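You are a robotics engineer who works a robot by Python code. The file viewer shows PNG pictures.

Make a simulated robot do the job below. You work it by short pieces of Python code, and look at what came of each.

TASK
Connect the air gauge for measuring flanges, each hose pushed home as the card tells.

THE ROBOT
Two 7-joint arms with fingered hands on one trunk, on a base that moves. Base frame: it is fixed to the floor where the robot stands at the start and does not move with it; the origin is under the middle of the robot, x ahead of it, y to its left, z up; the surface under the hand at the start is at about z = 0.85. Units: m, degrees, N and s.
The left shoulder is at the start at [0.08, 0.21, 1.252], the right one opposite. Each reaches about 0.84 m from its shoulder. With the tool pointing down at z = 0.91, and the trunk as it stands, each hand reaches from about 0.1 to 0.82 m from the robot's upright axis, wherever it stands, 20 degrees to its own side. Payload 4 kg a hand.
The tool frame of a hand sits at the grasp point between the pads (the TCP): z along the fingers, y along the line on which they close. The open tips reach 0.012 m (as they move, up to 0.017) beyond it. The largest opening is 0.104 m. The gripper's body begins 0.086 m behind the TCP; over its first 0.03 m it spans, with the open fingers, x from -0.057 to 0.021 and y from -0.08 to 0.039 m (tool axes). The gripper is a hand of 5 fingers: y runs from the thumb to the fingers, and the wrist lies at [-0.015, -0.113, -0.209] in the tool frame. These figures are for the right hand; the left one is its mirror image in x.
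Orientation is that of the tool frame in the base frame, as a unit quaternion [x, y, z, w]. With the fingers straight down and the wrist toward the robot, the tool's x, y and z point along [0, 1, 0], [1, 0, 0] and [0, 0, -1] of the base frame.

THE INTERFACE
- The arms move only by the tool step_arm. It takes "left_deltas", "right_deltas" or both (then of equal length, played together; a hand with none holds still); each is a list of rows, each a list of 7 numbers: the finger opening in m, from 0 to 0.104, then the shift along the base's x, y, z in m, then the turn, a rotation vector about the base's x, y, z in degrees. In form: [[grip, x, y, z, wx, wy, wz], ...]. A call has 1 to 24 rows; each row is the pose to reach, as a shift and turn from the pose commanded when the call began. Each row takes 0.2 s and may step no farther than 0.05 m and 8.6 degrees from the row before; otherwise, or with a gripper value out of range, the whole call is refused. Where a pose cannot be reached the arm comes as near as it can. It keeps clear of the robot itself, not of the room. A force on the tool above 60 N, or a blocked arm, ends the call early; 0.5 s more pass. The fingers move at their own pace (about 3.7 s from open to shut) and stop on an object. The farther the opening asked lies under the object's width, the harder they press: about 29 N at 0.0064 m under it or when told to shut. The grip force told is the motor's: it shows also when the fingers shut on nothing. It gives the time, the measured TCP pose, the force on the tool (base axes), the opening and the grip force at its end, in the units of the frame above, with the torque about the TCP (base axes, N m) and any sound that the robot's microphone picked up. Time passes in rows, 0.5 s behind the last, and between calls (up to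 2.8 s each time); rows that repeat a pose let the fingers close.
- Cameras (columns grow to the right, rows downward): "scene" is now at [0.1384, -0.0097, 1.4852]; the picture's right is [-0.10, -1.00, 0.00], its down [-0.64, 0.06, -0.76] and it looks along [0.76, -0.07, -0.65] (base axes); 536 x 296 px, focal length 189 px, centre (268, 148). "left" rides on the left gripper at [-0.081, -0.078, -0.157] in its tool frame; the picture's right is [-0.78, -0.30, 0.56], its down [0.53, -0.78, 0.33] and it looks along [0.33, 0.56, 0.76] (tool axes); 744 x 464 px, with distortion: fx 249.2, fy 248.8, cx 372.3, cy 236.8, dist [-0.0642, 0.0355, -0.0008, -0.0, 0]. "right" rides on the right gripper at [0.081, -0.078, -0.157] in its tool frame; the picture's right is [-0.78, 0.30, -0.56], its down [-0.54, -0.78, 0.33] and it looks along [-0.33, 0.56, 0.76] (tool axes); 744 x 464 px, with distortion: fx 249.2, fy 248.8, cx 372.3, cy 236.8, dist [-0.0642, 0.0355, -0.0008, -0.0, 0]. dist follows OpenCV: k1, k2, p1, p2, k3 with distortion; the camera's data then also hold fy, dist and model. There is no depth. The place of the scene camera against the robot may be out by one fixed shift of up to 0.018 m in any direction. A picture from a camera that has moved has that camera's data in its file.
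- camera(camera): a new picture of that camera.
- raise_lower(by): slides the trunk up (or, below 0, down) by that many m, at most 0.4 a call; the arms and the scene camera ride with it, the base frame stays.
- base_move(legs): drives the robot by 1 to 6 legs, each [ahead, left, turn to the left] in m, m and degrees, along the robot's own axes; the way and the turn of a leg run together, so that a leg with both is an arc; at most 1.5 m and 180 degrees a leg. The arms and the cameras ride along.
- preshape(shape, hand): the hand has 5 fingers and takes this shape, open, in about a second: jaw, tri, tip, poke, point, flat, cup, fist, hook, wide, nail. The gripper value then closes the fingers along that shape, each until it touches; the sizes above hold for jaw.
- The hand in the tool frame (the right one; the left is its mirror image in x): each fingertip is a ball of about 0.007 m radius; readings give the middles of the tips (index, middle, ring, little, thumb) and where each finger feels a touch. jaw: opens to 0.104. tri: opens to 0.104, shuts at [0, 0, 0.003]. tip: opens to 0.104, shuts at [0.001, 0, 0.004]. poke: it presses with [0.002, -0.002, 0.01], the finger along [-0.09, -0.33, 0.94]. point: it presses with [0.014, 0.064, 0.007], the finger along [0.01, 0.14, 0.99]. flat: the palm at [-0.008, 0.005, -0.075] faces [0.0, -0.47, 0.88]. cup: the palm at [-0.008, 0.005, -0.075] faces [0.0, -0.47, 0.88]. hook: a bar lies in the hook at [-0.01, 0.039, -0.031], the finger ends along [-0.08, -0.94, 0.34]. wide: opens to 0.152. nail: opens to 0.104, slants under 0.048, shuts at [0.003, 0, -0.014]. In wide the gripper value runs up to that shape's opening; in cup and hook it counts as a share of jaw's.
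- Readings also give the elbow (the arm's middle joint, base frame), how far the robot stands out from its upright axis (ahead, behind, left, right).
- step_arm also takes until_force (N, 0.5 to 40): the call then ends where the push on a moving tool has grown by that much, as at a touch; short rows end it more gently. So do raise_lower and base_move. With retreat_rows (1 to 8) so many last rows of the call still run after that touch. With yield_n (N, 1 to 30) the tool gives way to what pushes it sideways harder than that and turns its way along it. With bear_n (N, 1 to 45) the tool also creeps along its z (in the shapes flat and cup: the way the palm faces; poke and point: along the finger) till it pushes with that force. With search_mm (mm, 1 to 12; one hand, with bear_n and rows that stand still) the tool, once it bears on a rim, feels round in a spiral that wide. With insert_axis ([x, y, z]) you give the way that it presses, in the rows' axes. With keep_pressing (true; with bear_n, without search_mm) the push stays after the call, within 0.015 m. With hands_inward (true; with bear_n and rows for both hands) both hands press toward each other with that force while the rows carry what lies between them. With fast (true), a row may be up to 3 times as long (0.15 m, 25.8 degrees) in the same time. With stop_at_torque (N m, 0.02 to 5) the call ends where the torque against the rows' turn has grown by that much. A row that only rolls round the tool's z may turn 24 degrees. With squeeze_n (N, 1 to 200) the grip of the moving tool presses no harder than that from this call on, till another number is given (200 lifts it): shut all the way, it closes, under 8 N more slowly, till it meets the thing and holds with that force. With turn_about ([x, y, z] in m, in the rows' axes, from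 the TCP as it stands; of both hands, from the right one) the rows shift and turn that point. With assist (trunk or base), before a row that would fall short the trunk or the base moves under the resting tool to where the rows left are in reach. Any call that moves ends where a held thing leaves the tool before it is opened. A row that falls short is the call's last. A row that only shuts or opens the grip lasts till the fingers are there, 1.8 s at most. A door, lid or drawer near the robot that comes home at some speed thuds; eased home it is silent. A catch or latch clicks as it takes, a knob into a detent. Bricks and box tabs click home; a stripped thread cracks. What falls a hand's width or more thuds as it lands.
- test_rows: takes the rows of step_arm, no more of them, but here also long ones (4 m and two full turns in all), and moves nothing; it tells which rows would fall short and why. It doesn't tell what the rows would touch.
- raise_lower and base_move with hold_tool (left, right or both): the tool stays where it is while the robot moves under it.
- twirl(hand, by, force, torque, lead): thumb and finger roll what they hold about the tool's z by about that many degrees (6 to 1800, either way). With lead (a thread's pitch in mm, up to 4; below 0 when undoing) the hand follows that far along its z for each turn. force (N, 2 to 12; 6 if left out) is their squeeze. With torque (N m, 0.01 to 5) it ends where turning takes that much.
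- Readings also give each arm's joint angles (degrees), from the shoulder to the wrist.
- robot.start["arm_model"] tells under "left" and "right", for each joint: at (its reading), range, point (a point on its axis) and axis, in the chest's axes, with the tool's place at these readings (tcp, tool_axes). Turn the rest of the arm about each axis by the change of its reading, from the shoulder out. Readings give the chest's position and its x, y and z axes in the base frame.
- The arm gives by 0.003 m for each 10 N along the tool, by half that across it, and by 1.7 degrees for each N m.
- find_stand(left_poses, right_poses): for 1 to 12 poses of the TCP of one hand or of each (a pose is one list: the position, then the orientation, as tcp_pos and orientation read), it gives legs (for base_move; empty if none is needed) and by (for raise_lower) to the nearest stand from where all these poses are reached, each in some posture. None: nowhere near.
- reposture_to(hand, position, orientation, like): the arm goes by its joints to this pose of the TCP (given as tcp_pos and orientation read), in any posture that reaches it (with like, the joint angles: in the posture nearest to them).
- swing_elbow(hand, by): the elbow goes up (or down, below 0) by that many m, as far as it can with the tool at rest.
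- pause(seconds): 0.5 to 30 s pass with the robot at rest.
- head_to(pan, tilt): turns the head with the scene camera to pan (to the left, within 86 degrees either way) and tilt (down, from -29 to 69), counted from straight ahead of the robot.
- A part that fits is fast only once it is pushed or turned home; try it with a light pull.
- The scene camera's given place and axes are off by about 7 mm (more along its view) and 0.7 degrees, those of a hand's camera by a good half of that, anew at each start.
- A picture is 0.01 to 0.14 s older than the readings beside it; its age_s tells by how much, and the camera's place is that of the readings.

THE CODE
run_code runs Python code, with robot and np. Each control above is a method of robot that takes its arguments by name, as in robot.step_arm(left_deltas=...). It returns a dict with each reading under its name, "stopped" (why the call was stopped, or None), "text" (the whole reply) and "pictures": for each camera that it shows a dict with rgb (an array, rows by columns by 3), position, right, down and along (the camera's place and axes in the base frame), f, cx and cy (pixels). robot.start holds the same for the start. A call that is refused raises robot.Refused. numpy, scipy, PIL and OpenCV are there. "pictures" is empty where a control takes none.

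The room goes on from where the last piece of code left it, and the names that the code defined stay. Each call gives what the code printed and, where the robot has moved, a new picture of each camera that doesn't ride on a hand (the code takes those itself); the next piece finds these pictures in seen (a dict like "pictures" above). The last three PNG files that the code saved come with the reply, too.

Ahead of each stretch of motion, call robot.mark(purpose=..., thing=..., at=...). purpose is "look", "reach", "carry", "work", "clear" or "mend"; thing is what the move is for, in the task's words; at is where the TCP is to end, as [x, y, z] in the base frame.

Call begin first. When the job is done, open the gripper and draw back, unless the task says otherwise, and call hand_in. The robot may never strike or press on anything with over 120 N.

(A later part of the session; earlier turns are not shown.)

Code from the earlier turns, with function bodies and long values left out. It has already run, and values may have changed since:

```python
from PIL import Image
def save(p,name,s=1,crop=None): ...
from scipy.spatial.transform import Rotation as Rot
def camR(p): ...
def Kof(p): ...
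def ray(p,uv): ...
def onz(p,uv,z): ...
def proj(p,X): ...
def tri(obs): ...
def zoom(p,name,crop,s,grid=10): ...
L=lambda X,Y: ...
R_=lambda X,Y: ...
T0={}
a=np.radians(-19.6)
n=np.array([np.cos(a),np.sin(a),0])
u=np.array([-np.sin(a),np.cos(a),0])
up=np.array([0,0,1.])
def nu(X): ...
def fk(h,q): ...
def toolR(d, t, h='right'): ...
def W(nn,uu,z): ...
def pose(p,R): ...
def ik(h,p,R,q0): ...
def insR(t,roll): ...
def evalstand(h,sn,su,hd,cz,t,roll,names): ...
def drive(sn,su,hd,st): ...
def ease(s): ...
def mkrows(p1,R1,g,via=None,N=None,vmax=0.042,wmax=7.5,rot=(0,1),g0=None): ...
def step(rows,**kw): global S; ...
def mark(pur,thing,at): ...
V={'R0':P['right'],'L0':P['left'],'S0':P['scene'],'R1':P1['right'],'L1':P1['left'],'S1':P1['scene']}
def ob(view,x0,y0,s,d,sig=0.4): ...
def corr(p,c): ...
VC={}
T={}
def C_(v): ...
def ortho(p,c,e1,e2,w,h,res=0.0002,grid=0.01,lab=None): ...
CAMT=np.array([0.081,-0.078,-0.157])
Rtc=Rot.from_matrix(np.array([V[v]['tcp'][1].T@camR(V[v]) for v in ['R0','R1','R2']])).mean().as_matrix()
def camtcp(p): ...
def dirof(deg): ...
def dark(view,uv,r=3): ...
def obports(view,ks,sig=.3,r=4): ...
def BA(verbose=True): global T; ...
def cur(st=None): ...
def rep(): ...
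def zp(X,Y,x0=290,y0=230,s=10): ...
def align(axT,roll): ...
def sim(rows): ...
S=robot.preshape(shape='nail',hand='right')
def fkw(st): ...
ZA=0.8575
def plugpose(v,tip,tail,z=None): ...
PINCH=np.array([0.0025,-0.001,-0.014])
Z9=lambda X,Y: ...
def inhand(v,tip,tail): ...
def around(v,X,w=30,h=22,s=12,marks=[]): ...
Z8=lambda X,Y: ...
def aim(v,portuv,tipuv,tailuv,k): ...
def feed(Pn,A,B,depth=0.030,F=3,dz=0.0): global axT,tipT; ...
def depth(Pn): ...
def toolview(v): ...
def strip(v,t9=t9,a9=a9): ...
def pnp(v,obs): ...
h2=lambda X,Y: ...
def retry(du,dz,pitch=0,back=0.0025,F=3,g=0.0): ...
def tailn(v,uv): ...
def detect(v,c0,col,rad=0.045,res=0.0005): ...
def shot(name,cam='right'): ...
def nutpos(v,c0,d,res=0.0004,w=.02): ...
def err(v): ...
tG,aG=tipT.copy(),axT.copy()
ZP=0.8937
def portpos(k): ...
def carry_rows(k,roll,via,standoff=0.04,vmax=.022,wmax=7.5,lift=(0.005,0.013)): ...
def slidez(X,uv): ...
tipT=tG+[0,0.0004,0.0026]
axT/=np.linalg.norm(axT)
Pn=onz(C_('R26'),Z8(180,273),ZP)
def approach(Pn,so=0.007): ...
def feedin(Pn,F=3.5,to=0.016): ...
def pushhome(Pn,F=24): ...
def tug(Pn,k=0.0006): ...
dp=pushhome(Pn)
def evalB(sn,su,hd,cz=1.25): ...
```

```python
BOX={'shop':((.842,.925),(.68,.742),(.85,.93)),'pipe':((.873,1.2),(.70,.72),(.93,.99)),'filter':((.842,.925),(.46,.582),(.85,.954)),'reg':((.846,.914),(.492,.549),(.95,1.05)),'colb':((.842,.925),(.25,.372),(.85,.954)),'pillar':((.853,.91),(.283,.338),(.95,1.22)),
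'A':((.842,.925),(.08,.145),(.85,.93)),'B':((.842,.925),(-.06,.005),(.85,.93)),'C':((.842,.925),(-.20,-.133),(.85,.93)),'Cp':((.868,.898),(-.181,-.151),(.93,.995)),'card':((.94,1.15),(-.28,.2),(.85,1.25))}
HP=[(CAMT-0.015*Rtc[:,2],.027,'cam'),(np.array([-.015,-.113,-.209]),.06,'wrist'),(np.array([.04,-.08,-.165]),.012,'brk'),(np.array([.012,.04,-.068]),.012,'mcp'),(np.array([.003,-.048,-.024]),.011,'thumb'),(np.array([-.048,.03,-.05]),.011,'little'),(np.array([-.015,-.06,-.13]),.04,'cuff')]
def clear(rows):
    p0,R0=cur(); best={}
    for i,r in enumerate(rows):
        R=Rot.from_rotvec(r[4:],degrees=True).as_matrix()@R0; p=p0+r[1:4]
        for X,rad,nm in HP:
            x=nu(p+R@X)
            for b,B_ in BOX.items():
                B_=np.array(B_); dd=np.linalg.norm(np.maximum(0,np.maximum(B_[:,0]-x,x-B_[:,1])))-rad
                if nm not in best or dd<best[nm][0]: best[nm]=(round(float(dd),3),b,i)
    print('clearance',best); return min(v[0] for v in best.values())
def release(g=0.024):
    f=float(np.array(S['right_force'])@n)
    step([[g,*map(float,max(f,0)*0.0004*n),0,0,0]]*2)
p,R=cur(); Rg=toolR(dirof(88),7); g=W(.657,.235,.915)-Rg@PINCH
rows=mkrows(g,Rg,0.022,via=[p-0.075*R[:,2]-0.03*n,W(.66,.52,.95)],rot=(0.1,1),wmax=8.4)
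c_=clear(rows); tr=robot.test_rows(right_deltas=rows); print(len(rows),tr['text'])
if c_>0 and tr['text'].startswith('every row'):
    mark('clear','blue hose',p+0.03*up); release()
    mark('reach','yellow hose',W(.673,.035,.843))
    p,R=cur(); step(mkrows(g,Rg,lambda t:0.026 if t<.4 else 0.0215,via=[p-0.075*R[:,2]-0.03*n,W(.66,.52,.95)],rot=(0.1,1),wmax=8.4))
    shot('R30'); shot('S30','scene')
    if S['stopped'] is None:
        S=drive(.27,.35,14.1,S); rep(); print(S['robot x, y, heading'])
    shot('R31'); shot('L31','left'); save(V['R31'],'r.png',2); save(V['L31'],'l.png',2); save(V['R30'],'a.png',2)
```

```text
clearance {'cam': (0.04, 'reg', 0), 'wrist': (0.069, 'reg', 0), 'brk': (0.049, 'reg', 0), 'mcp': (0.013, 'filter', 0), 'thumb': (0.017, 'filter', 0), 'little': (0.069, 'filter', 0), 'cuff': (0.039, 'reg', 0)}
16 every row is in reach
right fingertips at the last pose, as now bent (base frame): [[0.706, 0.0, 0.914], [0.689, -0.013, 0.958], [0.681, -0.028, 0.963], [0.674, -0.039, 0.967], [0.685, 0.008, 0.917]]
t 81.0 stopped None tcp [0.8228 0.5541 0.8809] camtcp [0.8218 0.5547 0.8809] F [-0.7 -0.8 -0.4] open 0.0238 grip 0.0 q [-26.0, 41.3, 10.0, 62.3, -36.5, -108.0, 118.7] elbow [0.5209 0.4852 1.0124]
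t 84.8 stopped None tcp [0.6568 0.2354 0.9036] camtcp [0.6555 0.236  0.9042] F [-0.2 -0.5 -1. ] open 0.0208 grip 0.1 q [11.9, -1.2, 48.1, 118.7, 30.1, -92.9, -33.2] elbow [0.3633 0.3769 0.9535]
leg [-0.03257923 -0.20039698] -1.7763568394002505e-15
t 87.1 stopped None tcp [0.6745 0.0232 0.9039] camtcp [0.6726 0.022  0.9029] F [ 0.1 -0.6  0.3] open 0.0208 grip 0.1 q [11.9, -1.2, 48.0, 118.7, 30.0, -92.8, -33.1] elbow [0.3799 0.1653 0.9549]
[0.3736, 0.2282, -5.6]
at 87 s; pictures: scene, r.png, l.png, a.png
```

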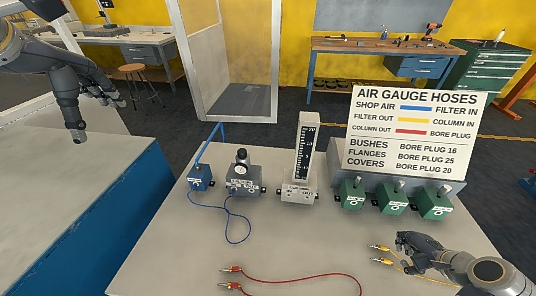

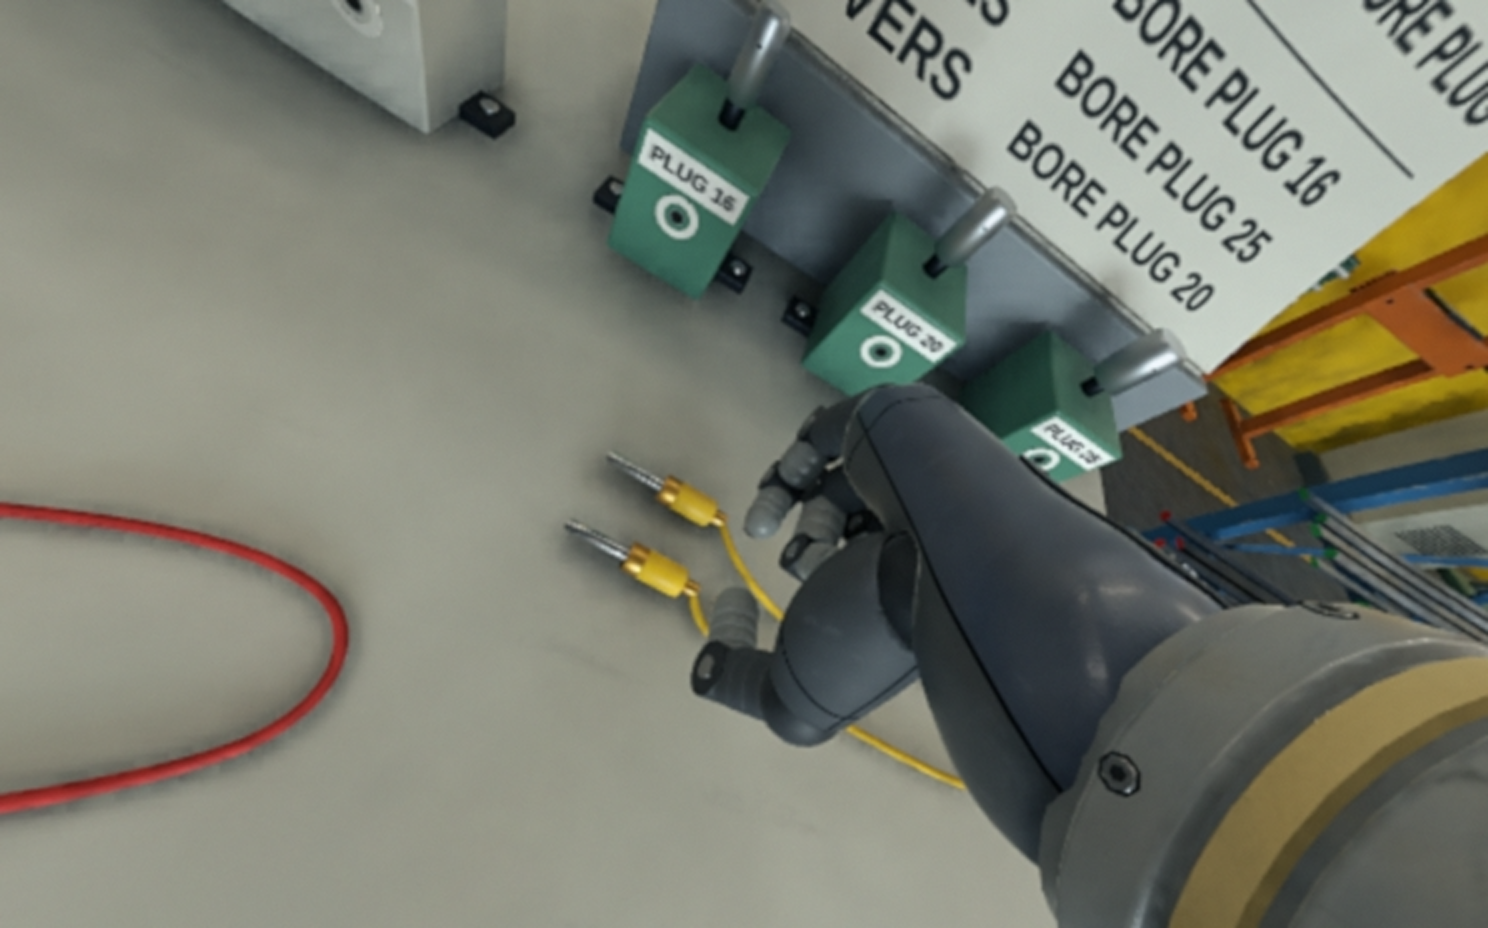

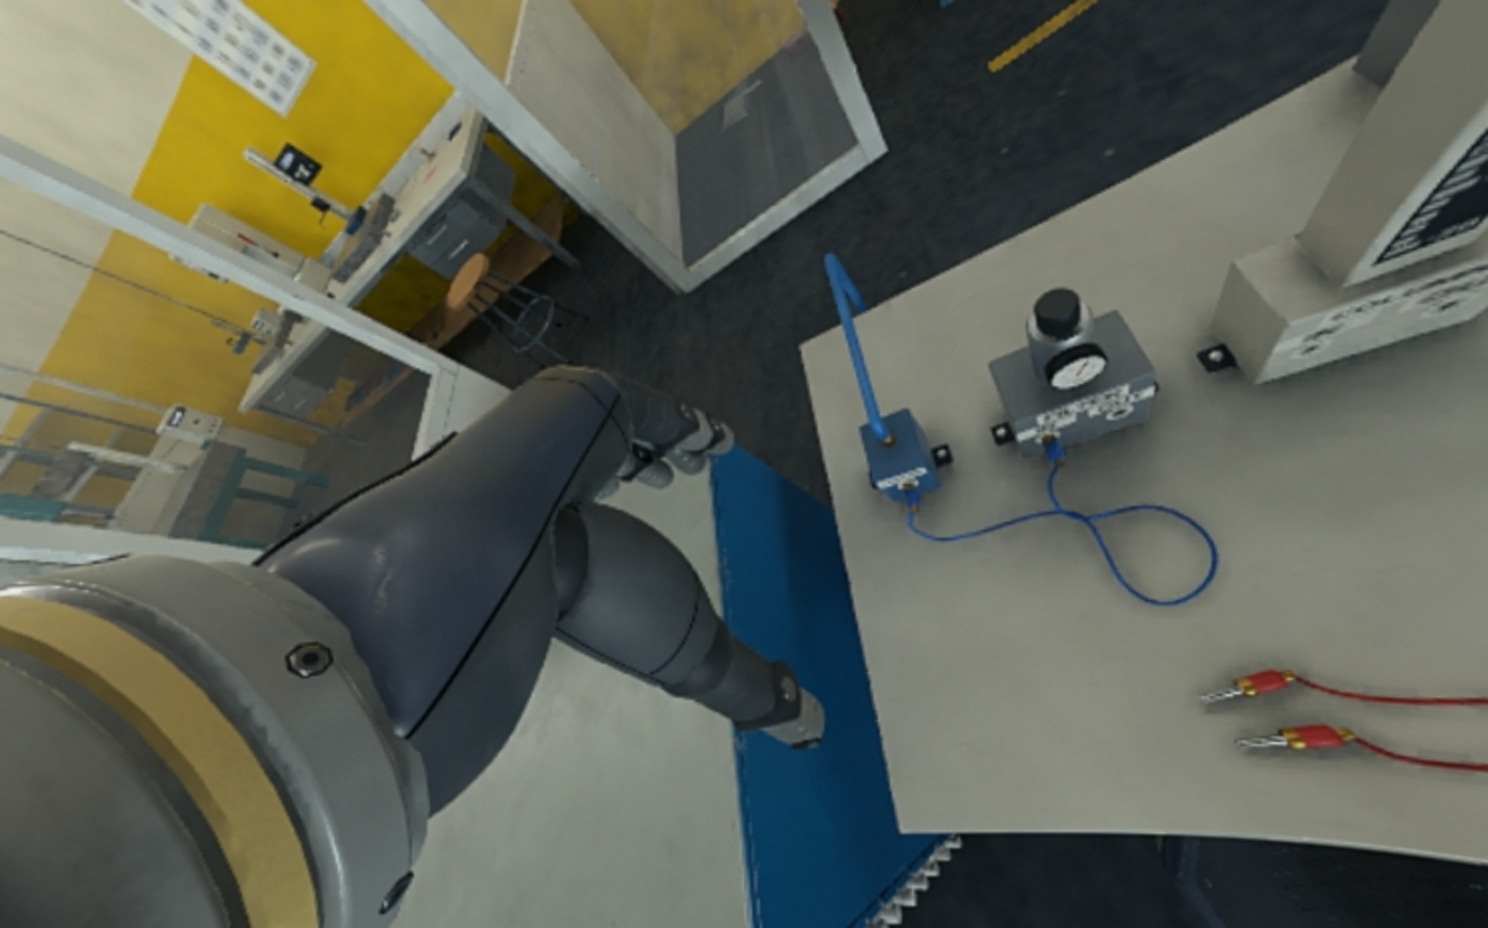

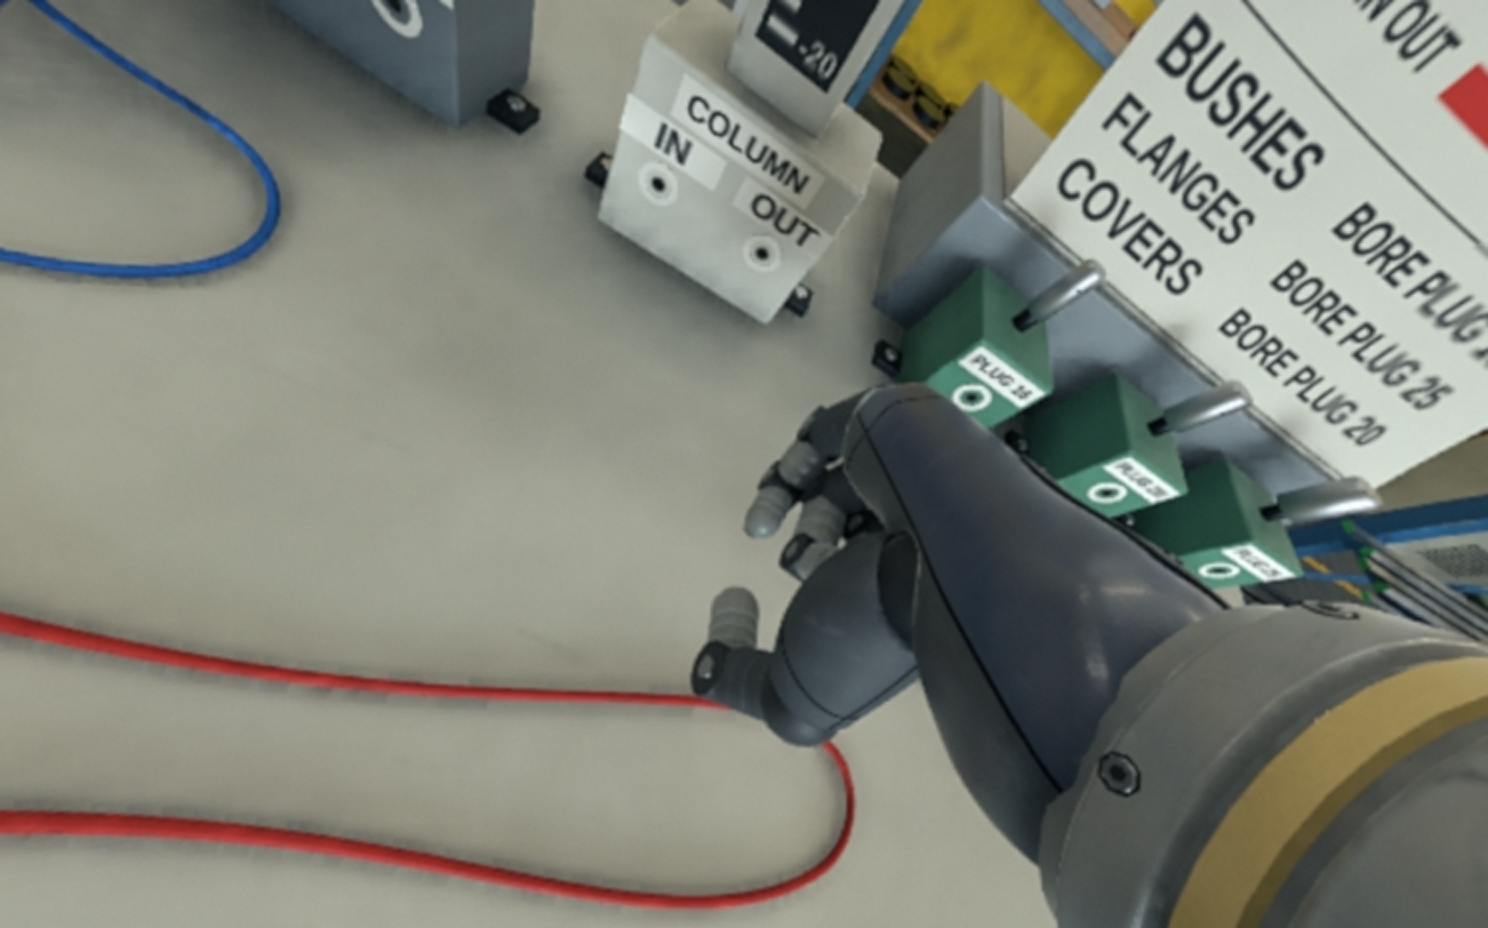

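```python
T['pC']=W(.8435,-.168,.892); T['pA']=W(.8435,.112,.892); T['pB']=W(.8435,-.028,.892)
obports('R30',['cin','cout'],r=5); obports('R30',['pA','pB','pC'],r=3); obports('R31',['pA','pB'],r=4); obports('R31',['pC'],r=3)
ob('R30',0,0,2,{'boltF':(513,102),'boltA':(891,352)},.6); ob('R31',0,0,2,{'boltC':(488,105),'boltB':(803,310)},.6)
BA(['fout','cin','cout','pA','pB','pC'])
Image.fromarray(ortho(C_('R31'),W(.673,.037,ZA),-u,n,.065,.055,res=.00012)).save('a.png')
```

```text
R30 cin [328.7  91.7] [ 0.9 -1.6]
R30 cout [380.6 126.4] [ 1.3 -1.2]
R30 pA [485.3 198.4] [ 1.7 -0.2]
R30 pB [552.8 246.1] [ 1.2 -0.2]
R30 pC [608.9 284.8] [ 0.9 -0.4]
R31 pA [338.  108.3] [ 1.8 -0.7]
R31 pB [440.  175.7] [ 1.5 -0.6]
R31 pC [519.  229.5] [ 0.8 -0.8]
R [ 3.9 -0.3  3.6] [ 0.06 -0.41 -0.14] +- [0.5 0.5 1.1] [0.09 0.09 0.07]
L [ 2.4  0.5 -0.5] [-0.41  0.4  -0.03] +- [1.9 2.1 1.6] [0.17 0.15 0.13]
rms 0.76
cin [0.8439 0.3447 0.8927] [0.7 0.6 1.2] {'L0': [0.0, 0.2], 'R0': [-0.1, 0.1], 'R1': [-0.1, -0.1], 'R2': [-0.1, -0.1], 'R3': [0.1, -0.1], 'R6': [0.0, -0.1], 'R5': [0.0, -0.0], 'R7': [-0.1, 0.1], 'R30': [0.0, 0.1]}
cout [0.8443 0.2767 0.8927] [0.8 0.7 1.3] {'L0': [-0.0, -0.2], 'R0': [0.3, 0.3], 'R2': [-0.1, -0.1], 'R3': [-0.1, -0.0], 'R6': [0.3, -0.2], 'R5': [0.1, -0.0], 'R7': [-0.5, 0.3], 'R30': [-0.1, 0.0]}
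fout [0.8427 0.4869 0.8929] [0.6 0.5 1.1] {'L0': [0.2, 0.0], 'R0': [-0.2, 0.1], 'R1': [0.5, 0.4], 'L1': [-0.6, -0.3], 'R2': [-0.0, 0.1], 'R3': [0.1, -0.2], 'R6': [-0.1, 0.2], 'R5': [-0.1, -0.0], 'R7': [0.2, 0.0]}
pA [0.8436 0.1113 0.8938] [1.1 0.8 1.4] {'L0': [0.2, 0.2], 'R0': [-0.0, 0.3], 'R30': [-0.0, -0.1], 'R31': [0.0, -0.1]}
pB [ 0.8445 -0.0286  0.8936] [1.2 1.2 1.6] {'L0': [-0.0, 0.3], 'R0': [-0.2, 0.4], 'R30': [0.0, -0.2], 'R31': [0.1, -0.0]}
pC [ 0.8439 -0.1664  0.8945] [1.5 3.1 2.2] {'R30': [0.0, -0.0], 'R31': [-0.0, 0.0]}
at 87 s; pictures: a.png
```

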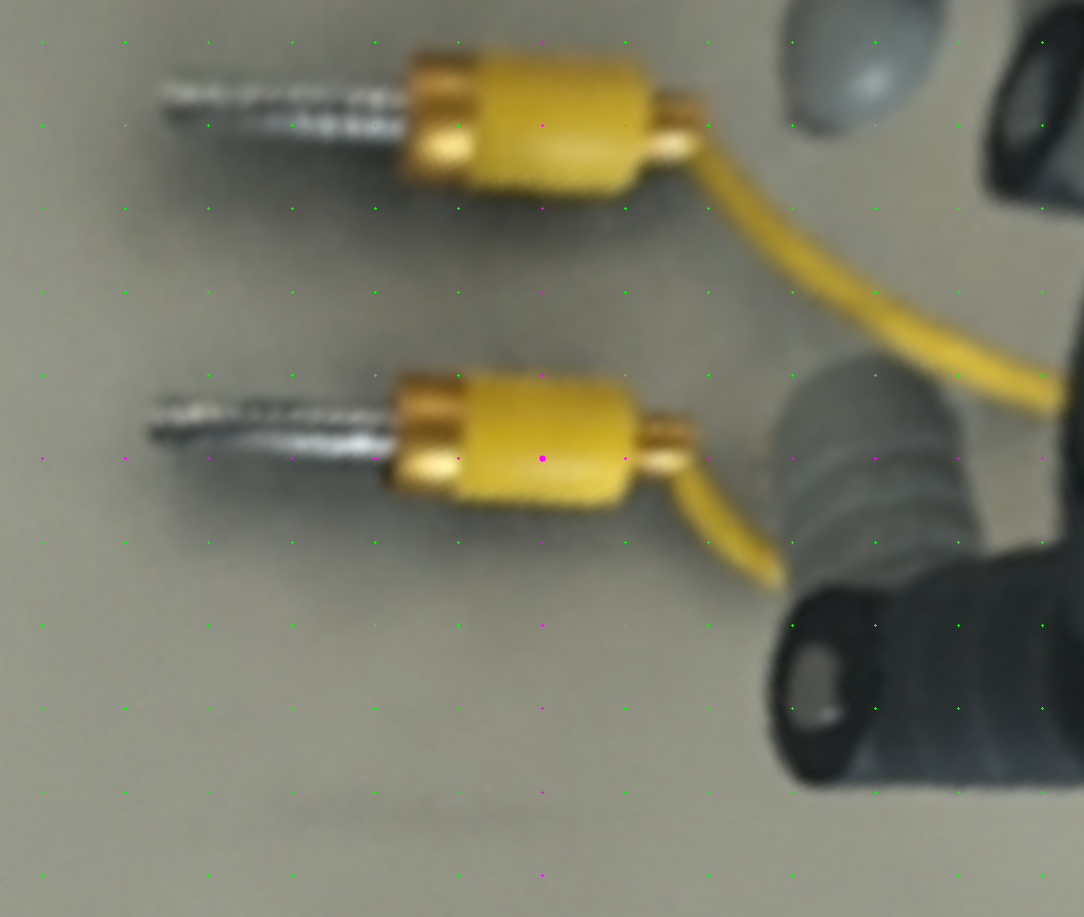

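```python
def opt(c,X,Y,w=.065,h=.055,res=.00012,e1=-u,e2=n): return c+(X*res-w)*e1-(Y*res-h)*e2
c0=W(.673,.037,ZA); A=opt(c0,148,421); B=opt(c0,693,445); d=(A-B)/np.linalg.norm(A-B); c=(A+B)/2-0.0142*d; print(nu(c),np.linalg.norm(A-B))
Rg=toolR(d,7); g=c-0.0015*d; g[2]=0.860; g=g-Rg@PINCH
mark('reach','yellow hose',g)
step(mkrows(g,Rg,0.0215,via=[g+0.03*up],N=5))
shot('R32'); zoom(V['R32'],'a.png',(300,220,440,350),9,10)
def topview(v,d,w=.055,h=.035,res=.0001):
    p,R=camtcp(V[v]); pc=p+R@PINCH; pc[2]=ZA
    return ortho(C_(v),pc,-d,np.cross(d,up),w,h,res=res,grid=.005,lab=v)
Image.fromarray(topview('R32',d)).save('b.png')
```

```text
[0.6754 0.0374 0.8575] 0.06546338213077599
t 88.6 stopped None tcp [0.6797 0.0345 0.8515] camtcp [0.678  0.0346 0.8509] F [-2.6 -1.  10.3] open 0.0209 grip 0.1 q [9.6, -11.4, 41.9, 113.1, 33.3, -75.0, -30.3] elbow [0.3242 0.1621 0.9606]
    right_touch : [[0.0004, 0.0359, -0.0119], None, None, None, None]
at 89 s; pictures: scene, a.png, b.png
```

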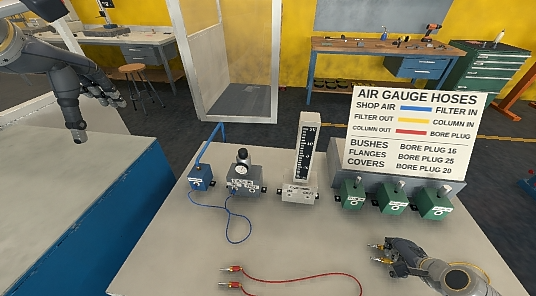

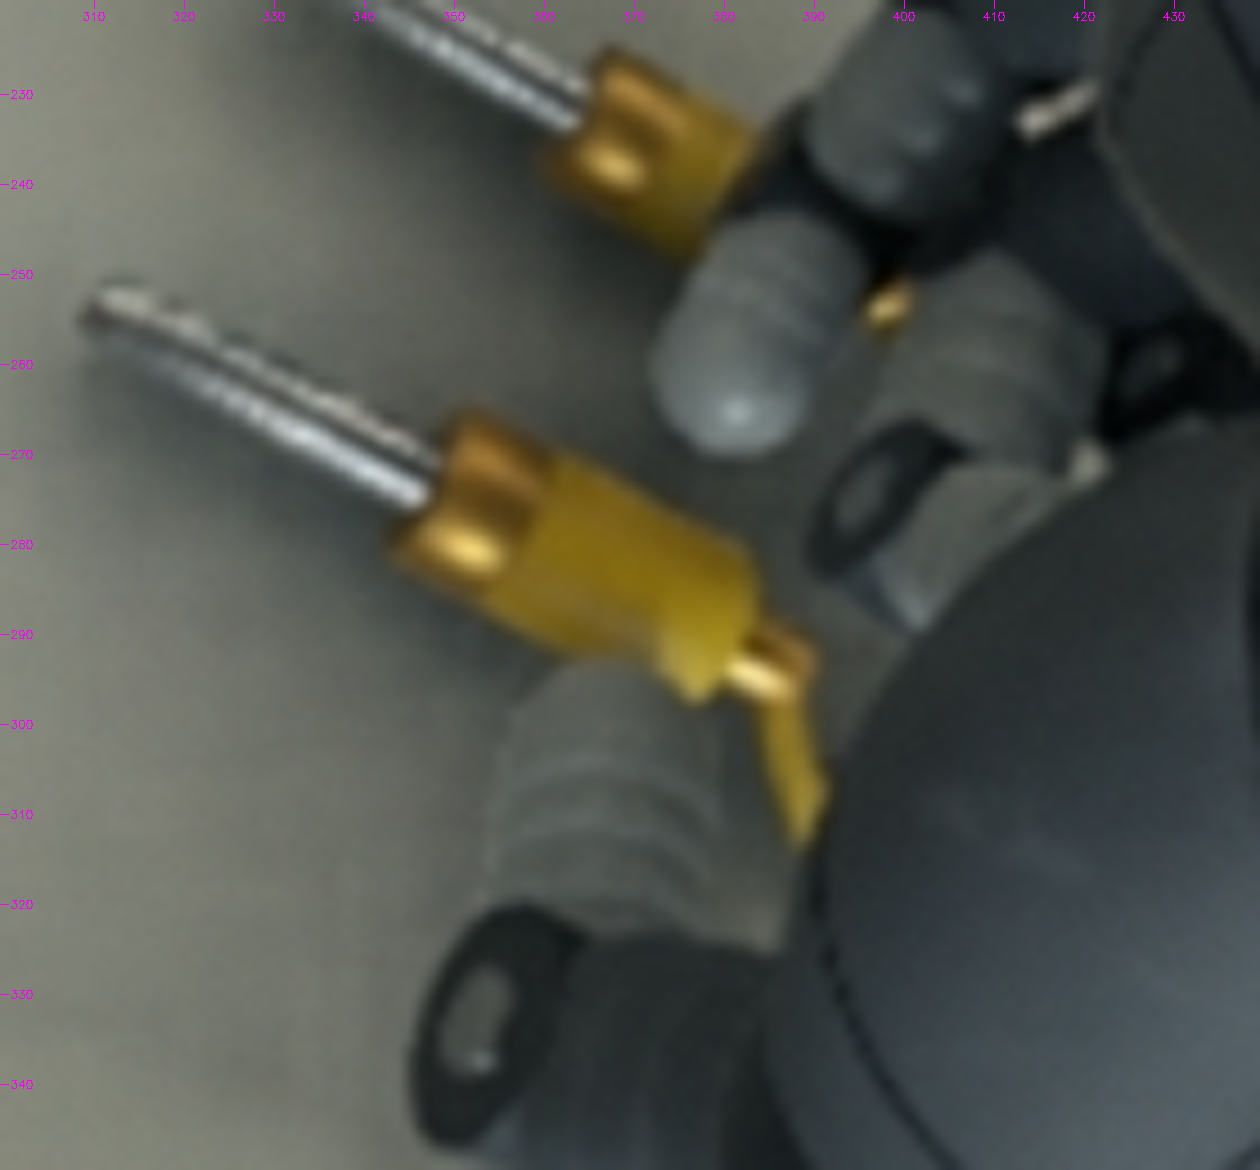

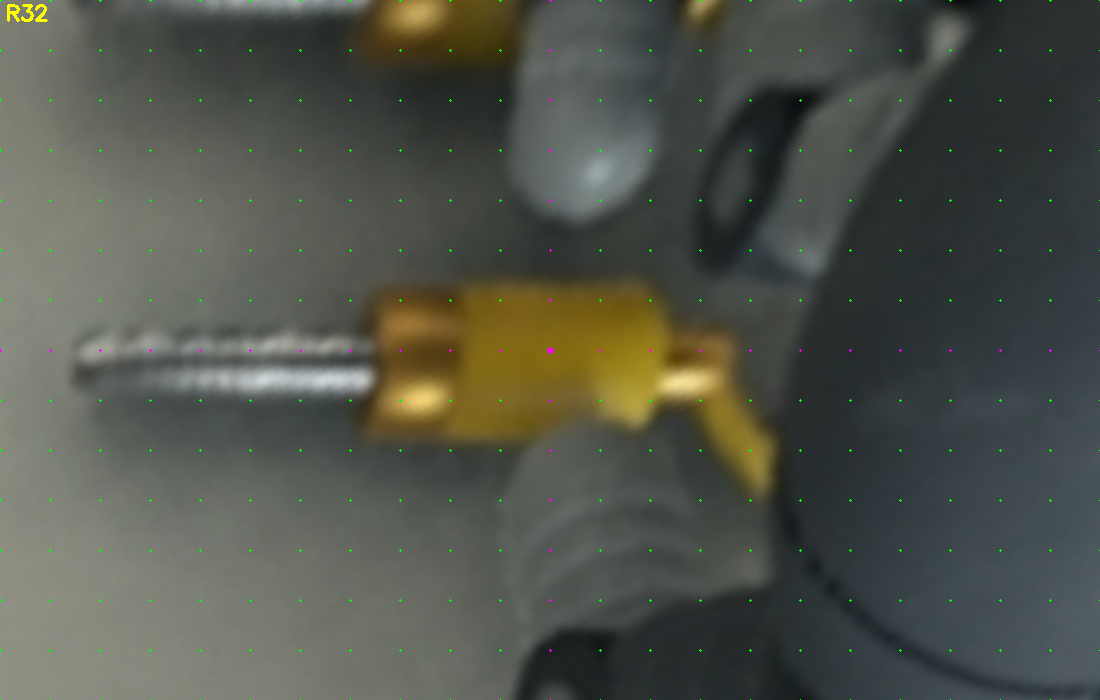

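```python
ey=np.cross(d,up)
mark('mend','yellow hose',g-0.016*ey)
rows=[[0.0215,*map(float,-dx*1e-3*ey+(5.6+h)*1e-3*up),0,0,0] for dx,h in [(0,.8),(2,.8),(5,.3),(8,-1.1),(11,-3.2),(13.5,-5.5),(16,-6.8)]]
step(rows); print(S['right_fingertips'])
shot('R33'); Image.fromarray(topview('R33',d,h=.06)).save('b.png')
```

```text
t 90.3 stopped None tcp [0.6605 0.0357 0.8465] camtcp [0.6604 0.0354 0.8446] F [-0.4 -0.1 -0.3] open 0.0212 grip 0.0 q [10.5, -15.3, 41.2, 114.5, 34.9, -74.2, -30.3] elbow [0.3073 0.1585 0.9696]
[[0.0023, 0.0184, -0.0127], [-0.0083, -0.0043, -0.0473], [-0.0248, -0.0069, -0.0545], [-0.0357, -0.0075, -0.0602], [0.0022, -0.0197, -0.0145]]
at 90 s; pictures: scene, b.png
```

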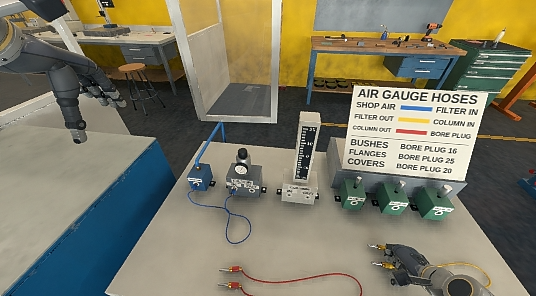

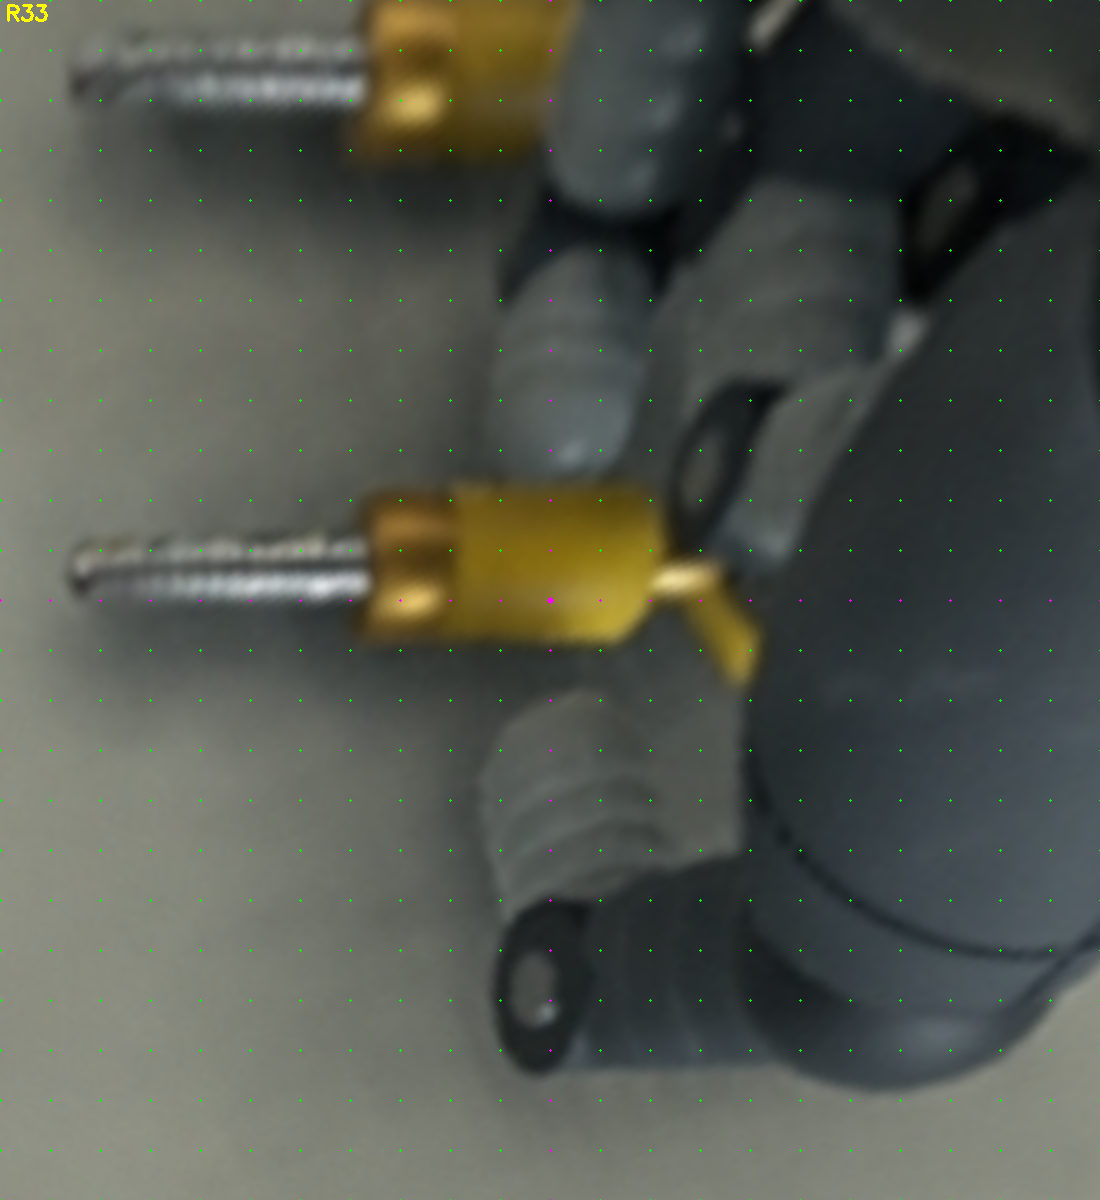

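```python
def pinch(g0,sh=np.zeros(3)):
    step([[g0,*map(float,sh-0.0015*up),0,0,0]]*4,bear_n=3)
    tc=S.get('right_touch')
    if S['right_force'][2]>1.2 and cur()[0][2]<0.8445:
        step([[0.0,0,0,0,0,0,0]],bear_n=3,squeeze_n=5); print(S['right_fingertips']); return True
mark('reach','yellow hose',cur()[0]-0.002*up)
pinch(0.0215)
shot('R34'); Image.fromarray(topview('R34',d)).save('b.png')
```

```text
t 91.3 stopped None tcp [0.6625 0.0359 0.8435] camtcp [0.6616 0.0363 0.8426] F [-0.1 -1.1  2.7] open 0.0218 grip 0.1 q [10.5, -15.6, 40.8, 114.1, 34.9, -73.2, -30.3] elbow [0.3048 0.161  0.9647]
    left_mean force : [0.29, 0.2, 0.25]
    right_mean force : [-0.28, -1.06, 3.46]
    right_touch : [[0.0021, 0.0164, -0.0066], None, None, None, [-0.0025, -0.0212, -0.0071]]
t 92.6 stopped None tcp [0.662  0.0375 0.8403] camtcp [0.6608 0.0358 0.8422] F [-1.4  0.   1.9] open 0.0109 grip 5.2 q [10.5, -15.6, 40.8, 114.0, 34.9, -73.3, -30.4] elbow [0.3048 0.161  0.9647]
    right_touch : [[0.003, 0.0077, -0.013], None, None, None, [0.0022, -0.0077, -0.0141]]
[[0.0033, 0.0105, -0.014], [-0.0089, -0.0043, -0.0524], [-0.0256, -0.0069, -0.0599], [-0.036, -0.007, -0.0661], [0.0021, -0.0145, -0.0159]]
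at 93 s; pictures: scene, b.png
```

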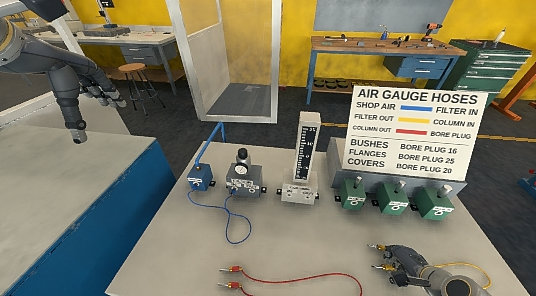

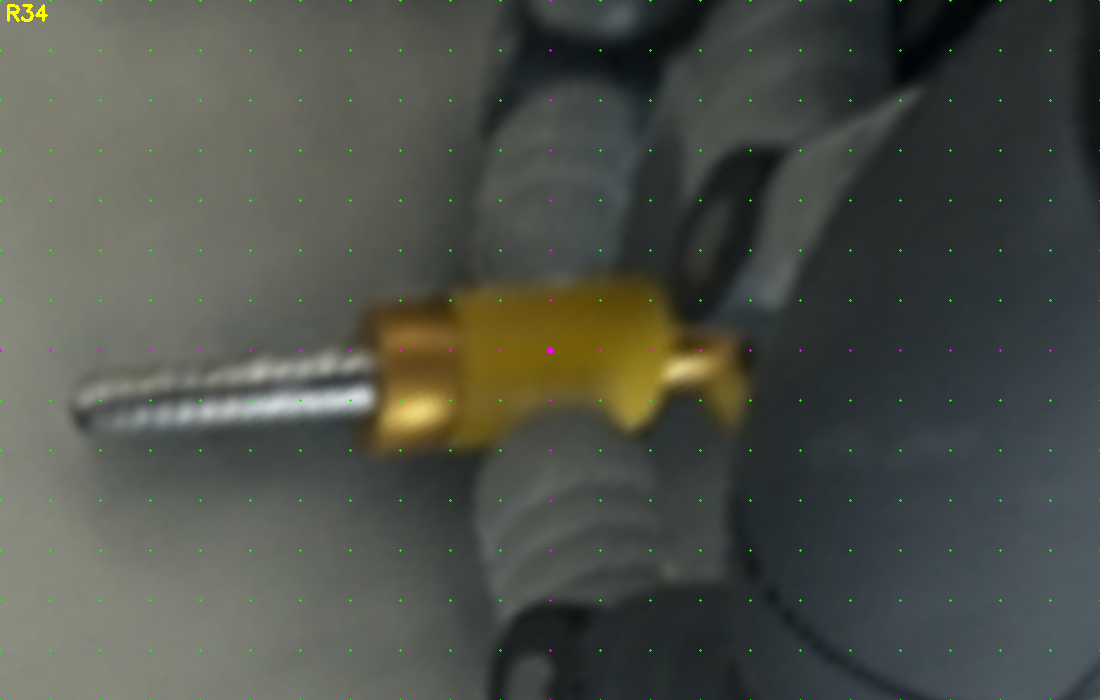

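```python
def tv(v,d,X,Y,w=.055,h=.035,res=.0001):
    p,R=camtcp(V[v]); pc=p+R@PINCH; pc[2]=ZA
    return proj(C_(v),opt(pc,X,Y,w,h,res,-d,np.cross(d,up)))[0]
tG,aG=inhand('R34',tv('R34',d,70,407),tv('R34',d,733,358)); tipT=tG+[0,0,0.002]; axT=aG+np.array([0,0,.015]); axT/=np.linalg.norm(axT)
def carry(k,roll,via,thing,vmax=.03,standoff=.04,name=None,ref=None):
    rows,pp=carry_rows(k,roll,via,standoff=standoff,vmax=vmax,lift=(0.006,0.014))
    rows=[[r[0],r[1],r[2],r[3]+0.0012,*r[4:]] for r in rows]
    ext=[0.0,*(np.array(rows[-1][1:4])+(standoff+.032)*n),*rows[-1][4:]]
    c_=clear(rows+[ext]); tr=robot.test_rows(right_deltas=(rows+[ext])[-24:]); print(len(rows),tr['text'])
    if c_>0 and len(rows)<=24 and tr['text'].startswith('every row'):
        mark('carry',thing,pp); step(rows); print(S['right_fingertips'],nu(pp))
        shot(name); save(V[name],'r.png',2); zoom(V[name],'a.png',(230,190,410,330),8,10); Image.fromarray(np.vstack([strip(v,tG,aG) for v in [ref,name]])).save('b.png')
carry('fout',40,[W(.655,.07,.90),W(.66,.45,.895)],'yellow hose',vmax=.034,name='R35',ref='R34')
```

```text
z 0.8571 len 0.0667 tip [ 0.0502 -0.0066 -0.0089] axis [ 0.99  -0.075  0.12 ] tail [-0.0158 -0.0016 -0.0169]
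clearance {'cam': (0.028, 'reg', 26), 'wrist': (0.034, 'reg', 26), 'brk': (0.037, 'reg', 26), 'mcp': (0.033, 'filter', 26), 'thumb': (0.002, 'filter', 26), 'little': (0.063, 'filter', 26), 'cuff': (0.018, 'reg', 26)}
26 every row is in reach
right fingertips at the last pose, as now bent (base frame): [[0.939, 0.171, 0.886], [0.921, 0.166, 0.924], [0.905, 0.172, 0.931], [0.893, 0.173, 0.935], [0.946, 0.188, 0.903]]
at 93 s; pictures: scene
```

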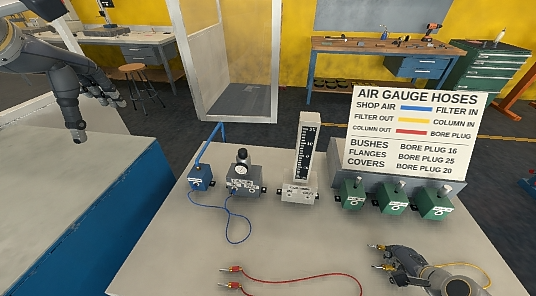

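```python
carry('fout',40,[W(.655,.12,.905),W(.66,.42,.895)],'yellow hose',vmax=.038,name='R35',ref='R34')
```

```text
clearance {'cam': (0.028, 'reg', 22), 'wrist': (0.034, 'reg', 22), 'brk': (0.037, 'reg', 22), 'mcp': (0.033, 'filter', 22), 'thumb': (0.002, 'filter', 22), 'little': (0.063, 'filter', 22), 'cuff': (0.018, 'reg', 22)}
22 every row is in reach
right fingertips at the last pose, as now bent (base frame): [[0.939, 0.171, 0.886], [0.921, 0.166, 0.924], [0.905, 0.172, 0.931], [0.893, 0.173, 0.935], [0.946, 0.188, 0.903]]
t 97.7 stopped None tcp [0.7537 0.4939 0.8807] camtcp [0.753  0.4949 0.8799] F [-0.2 -0.2 -0.5] open 0.0088 grip 4.7 q [-27.2, 35.5, -3.5, 73.9, 1.1, -105.0, 142.5] elbow [0.5216 0.2559 0.998 ]
    right_touch : [[0.003, 0.0066, -0.0145], None, None, None, [0.0027, -0.0083, -0.0138]]
[[0.0032, 0.011, -0.0134], [-0.0092, -0.0034, -0.0565], [-0.0246, -0.0065, -0.0645], [-0.0375, -0.0061, -0.0688], [0.0026, -0.0136, -0.0149]] [0.7535 0.4934 0.8814]
at 98 s; pictures: scene, r.png, a.png, b.png
```

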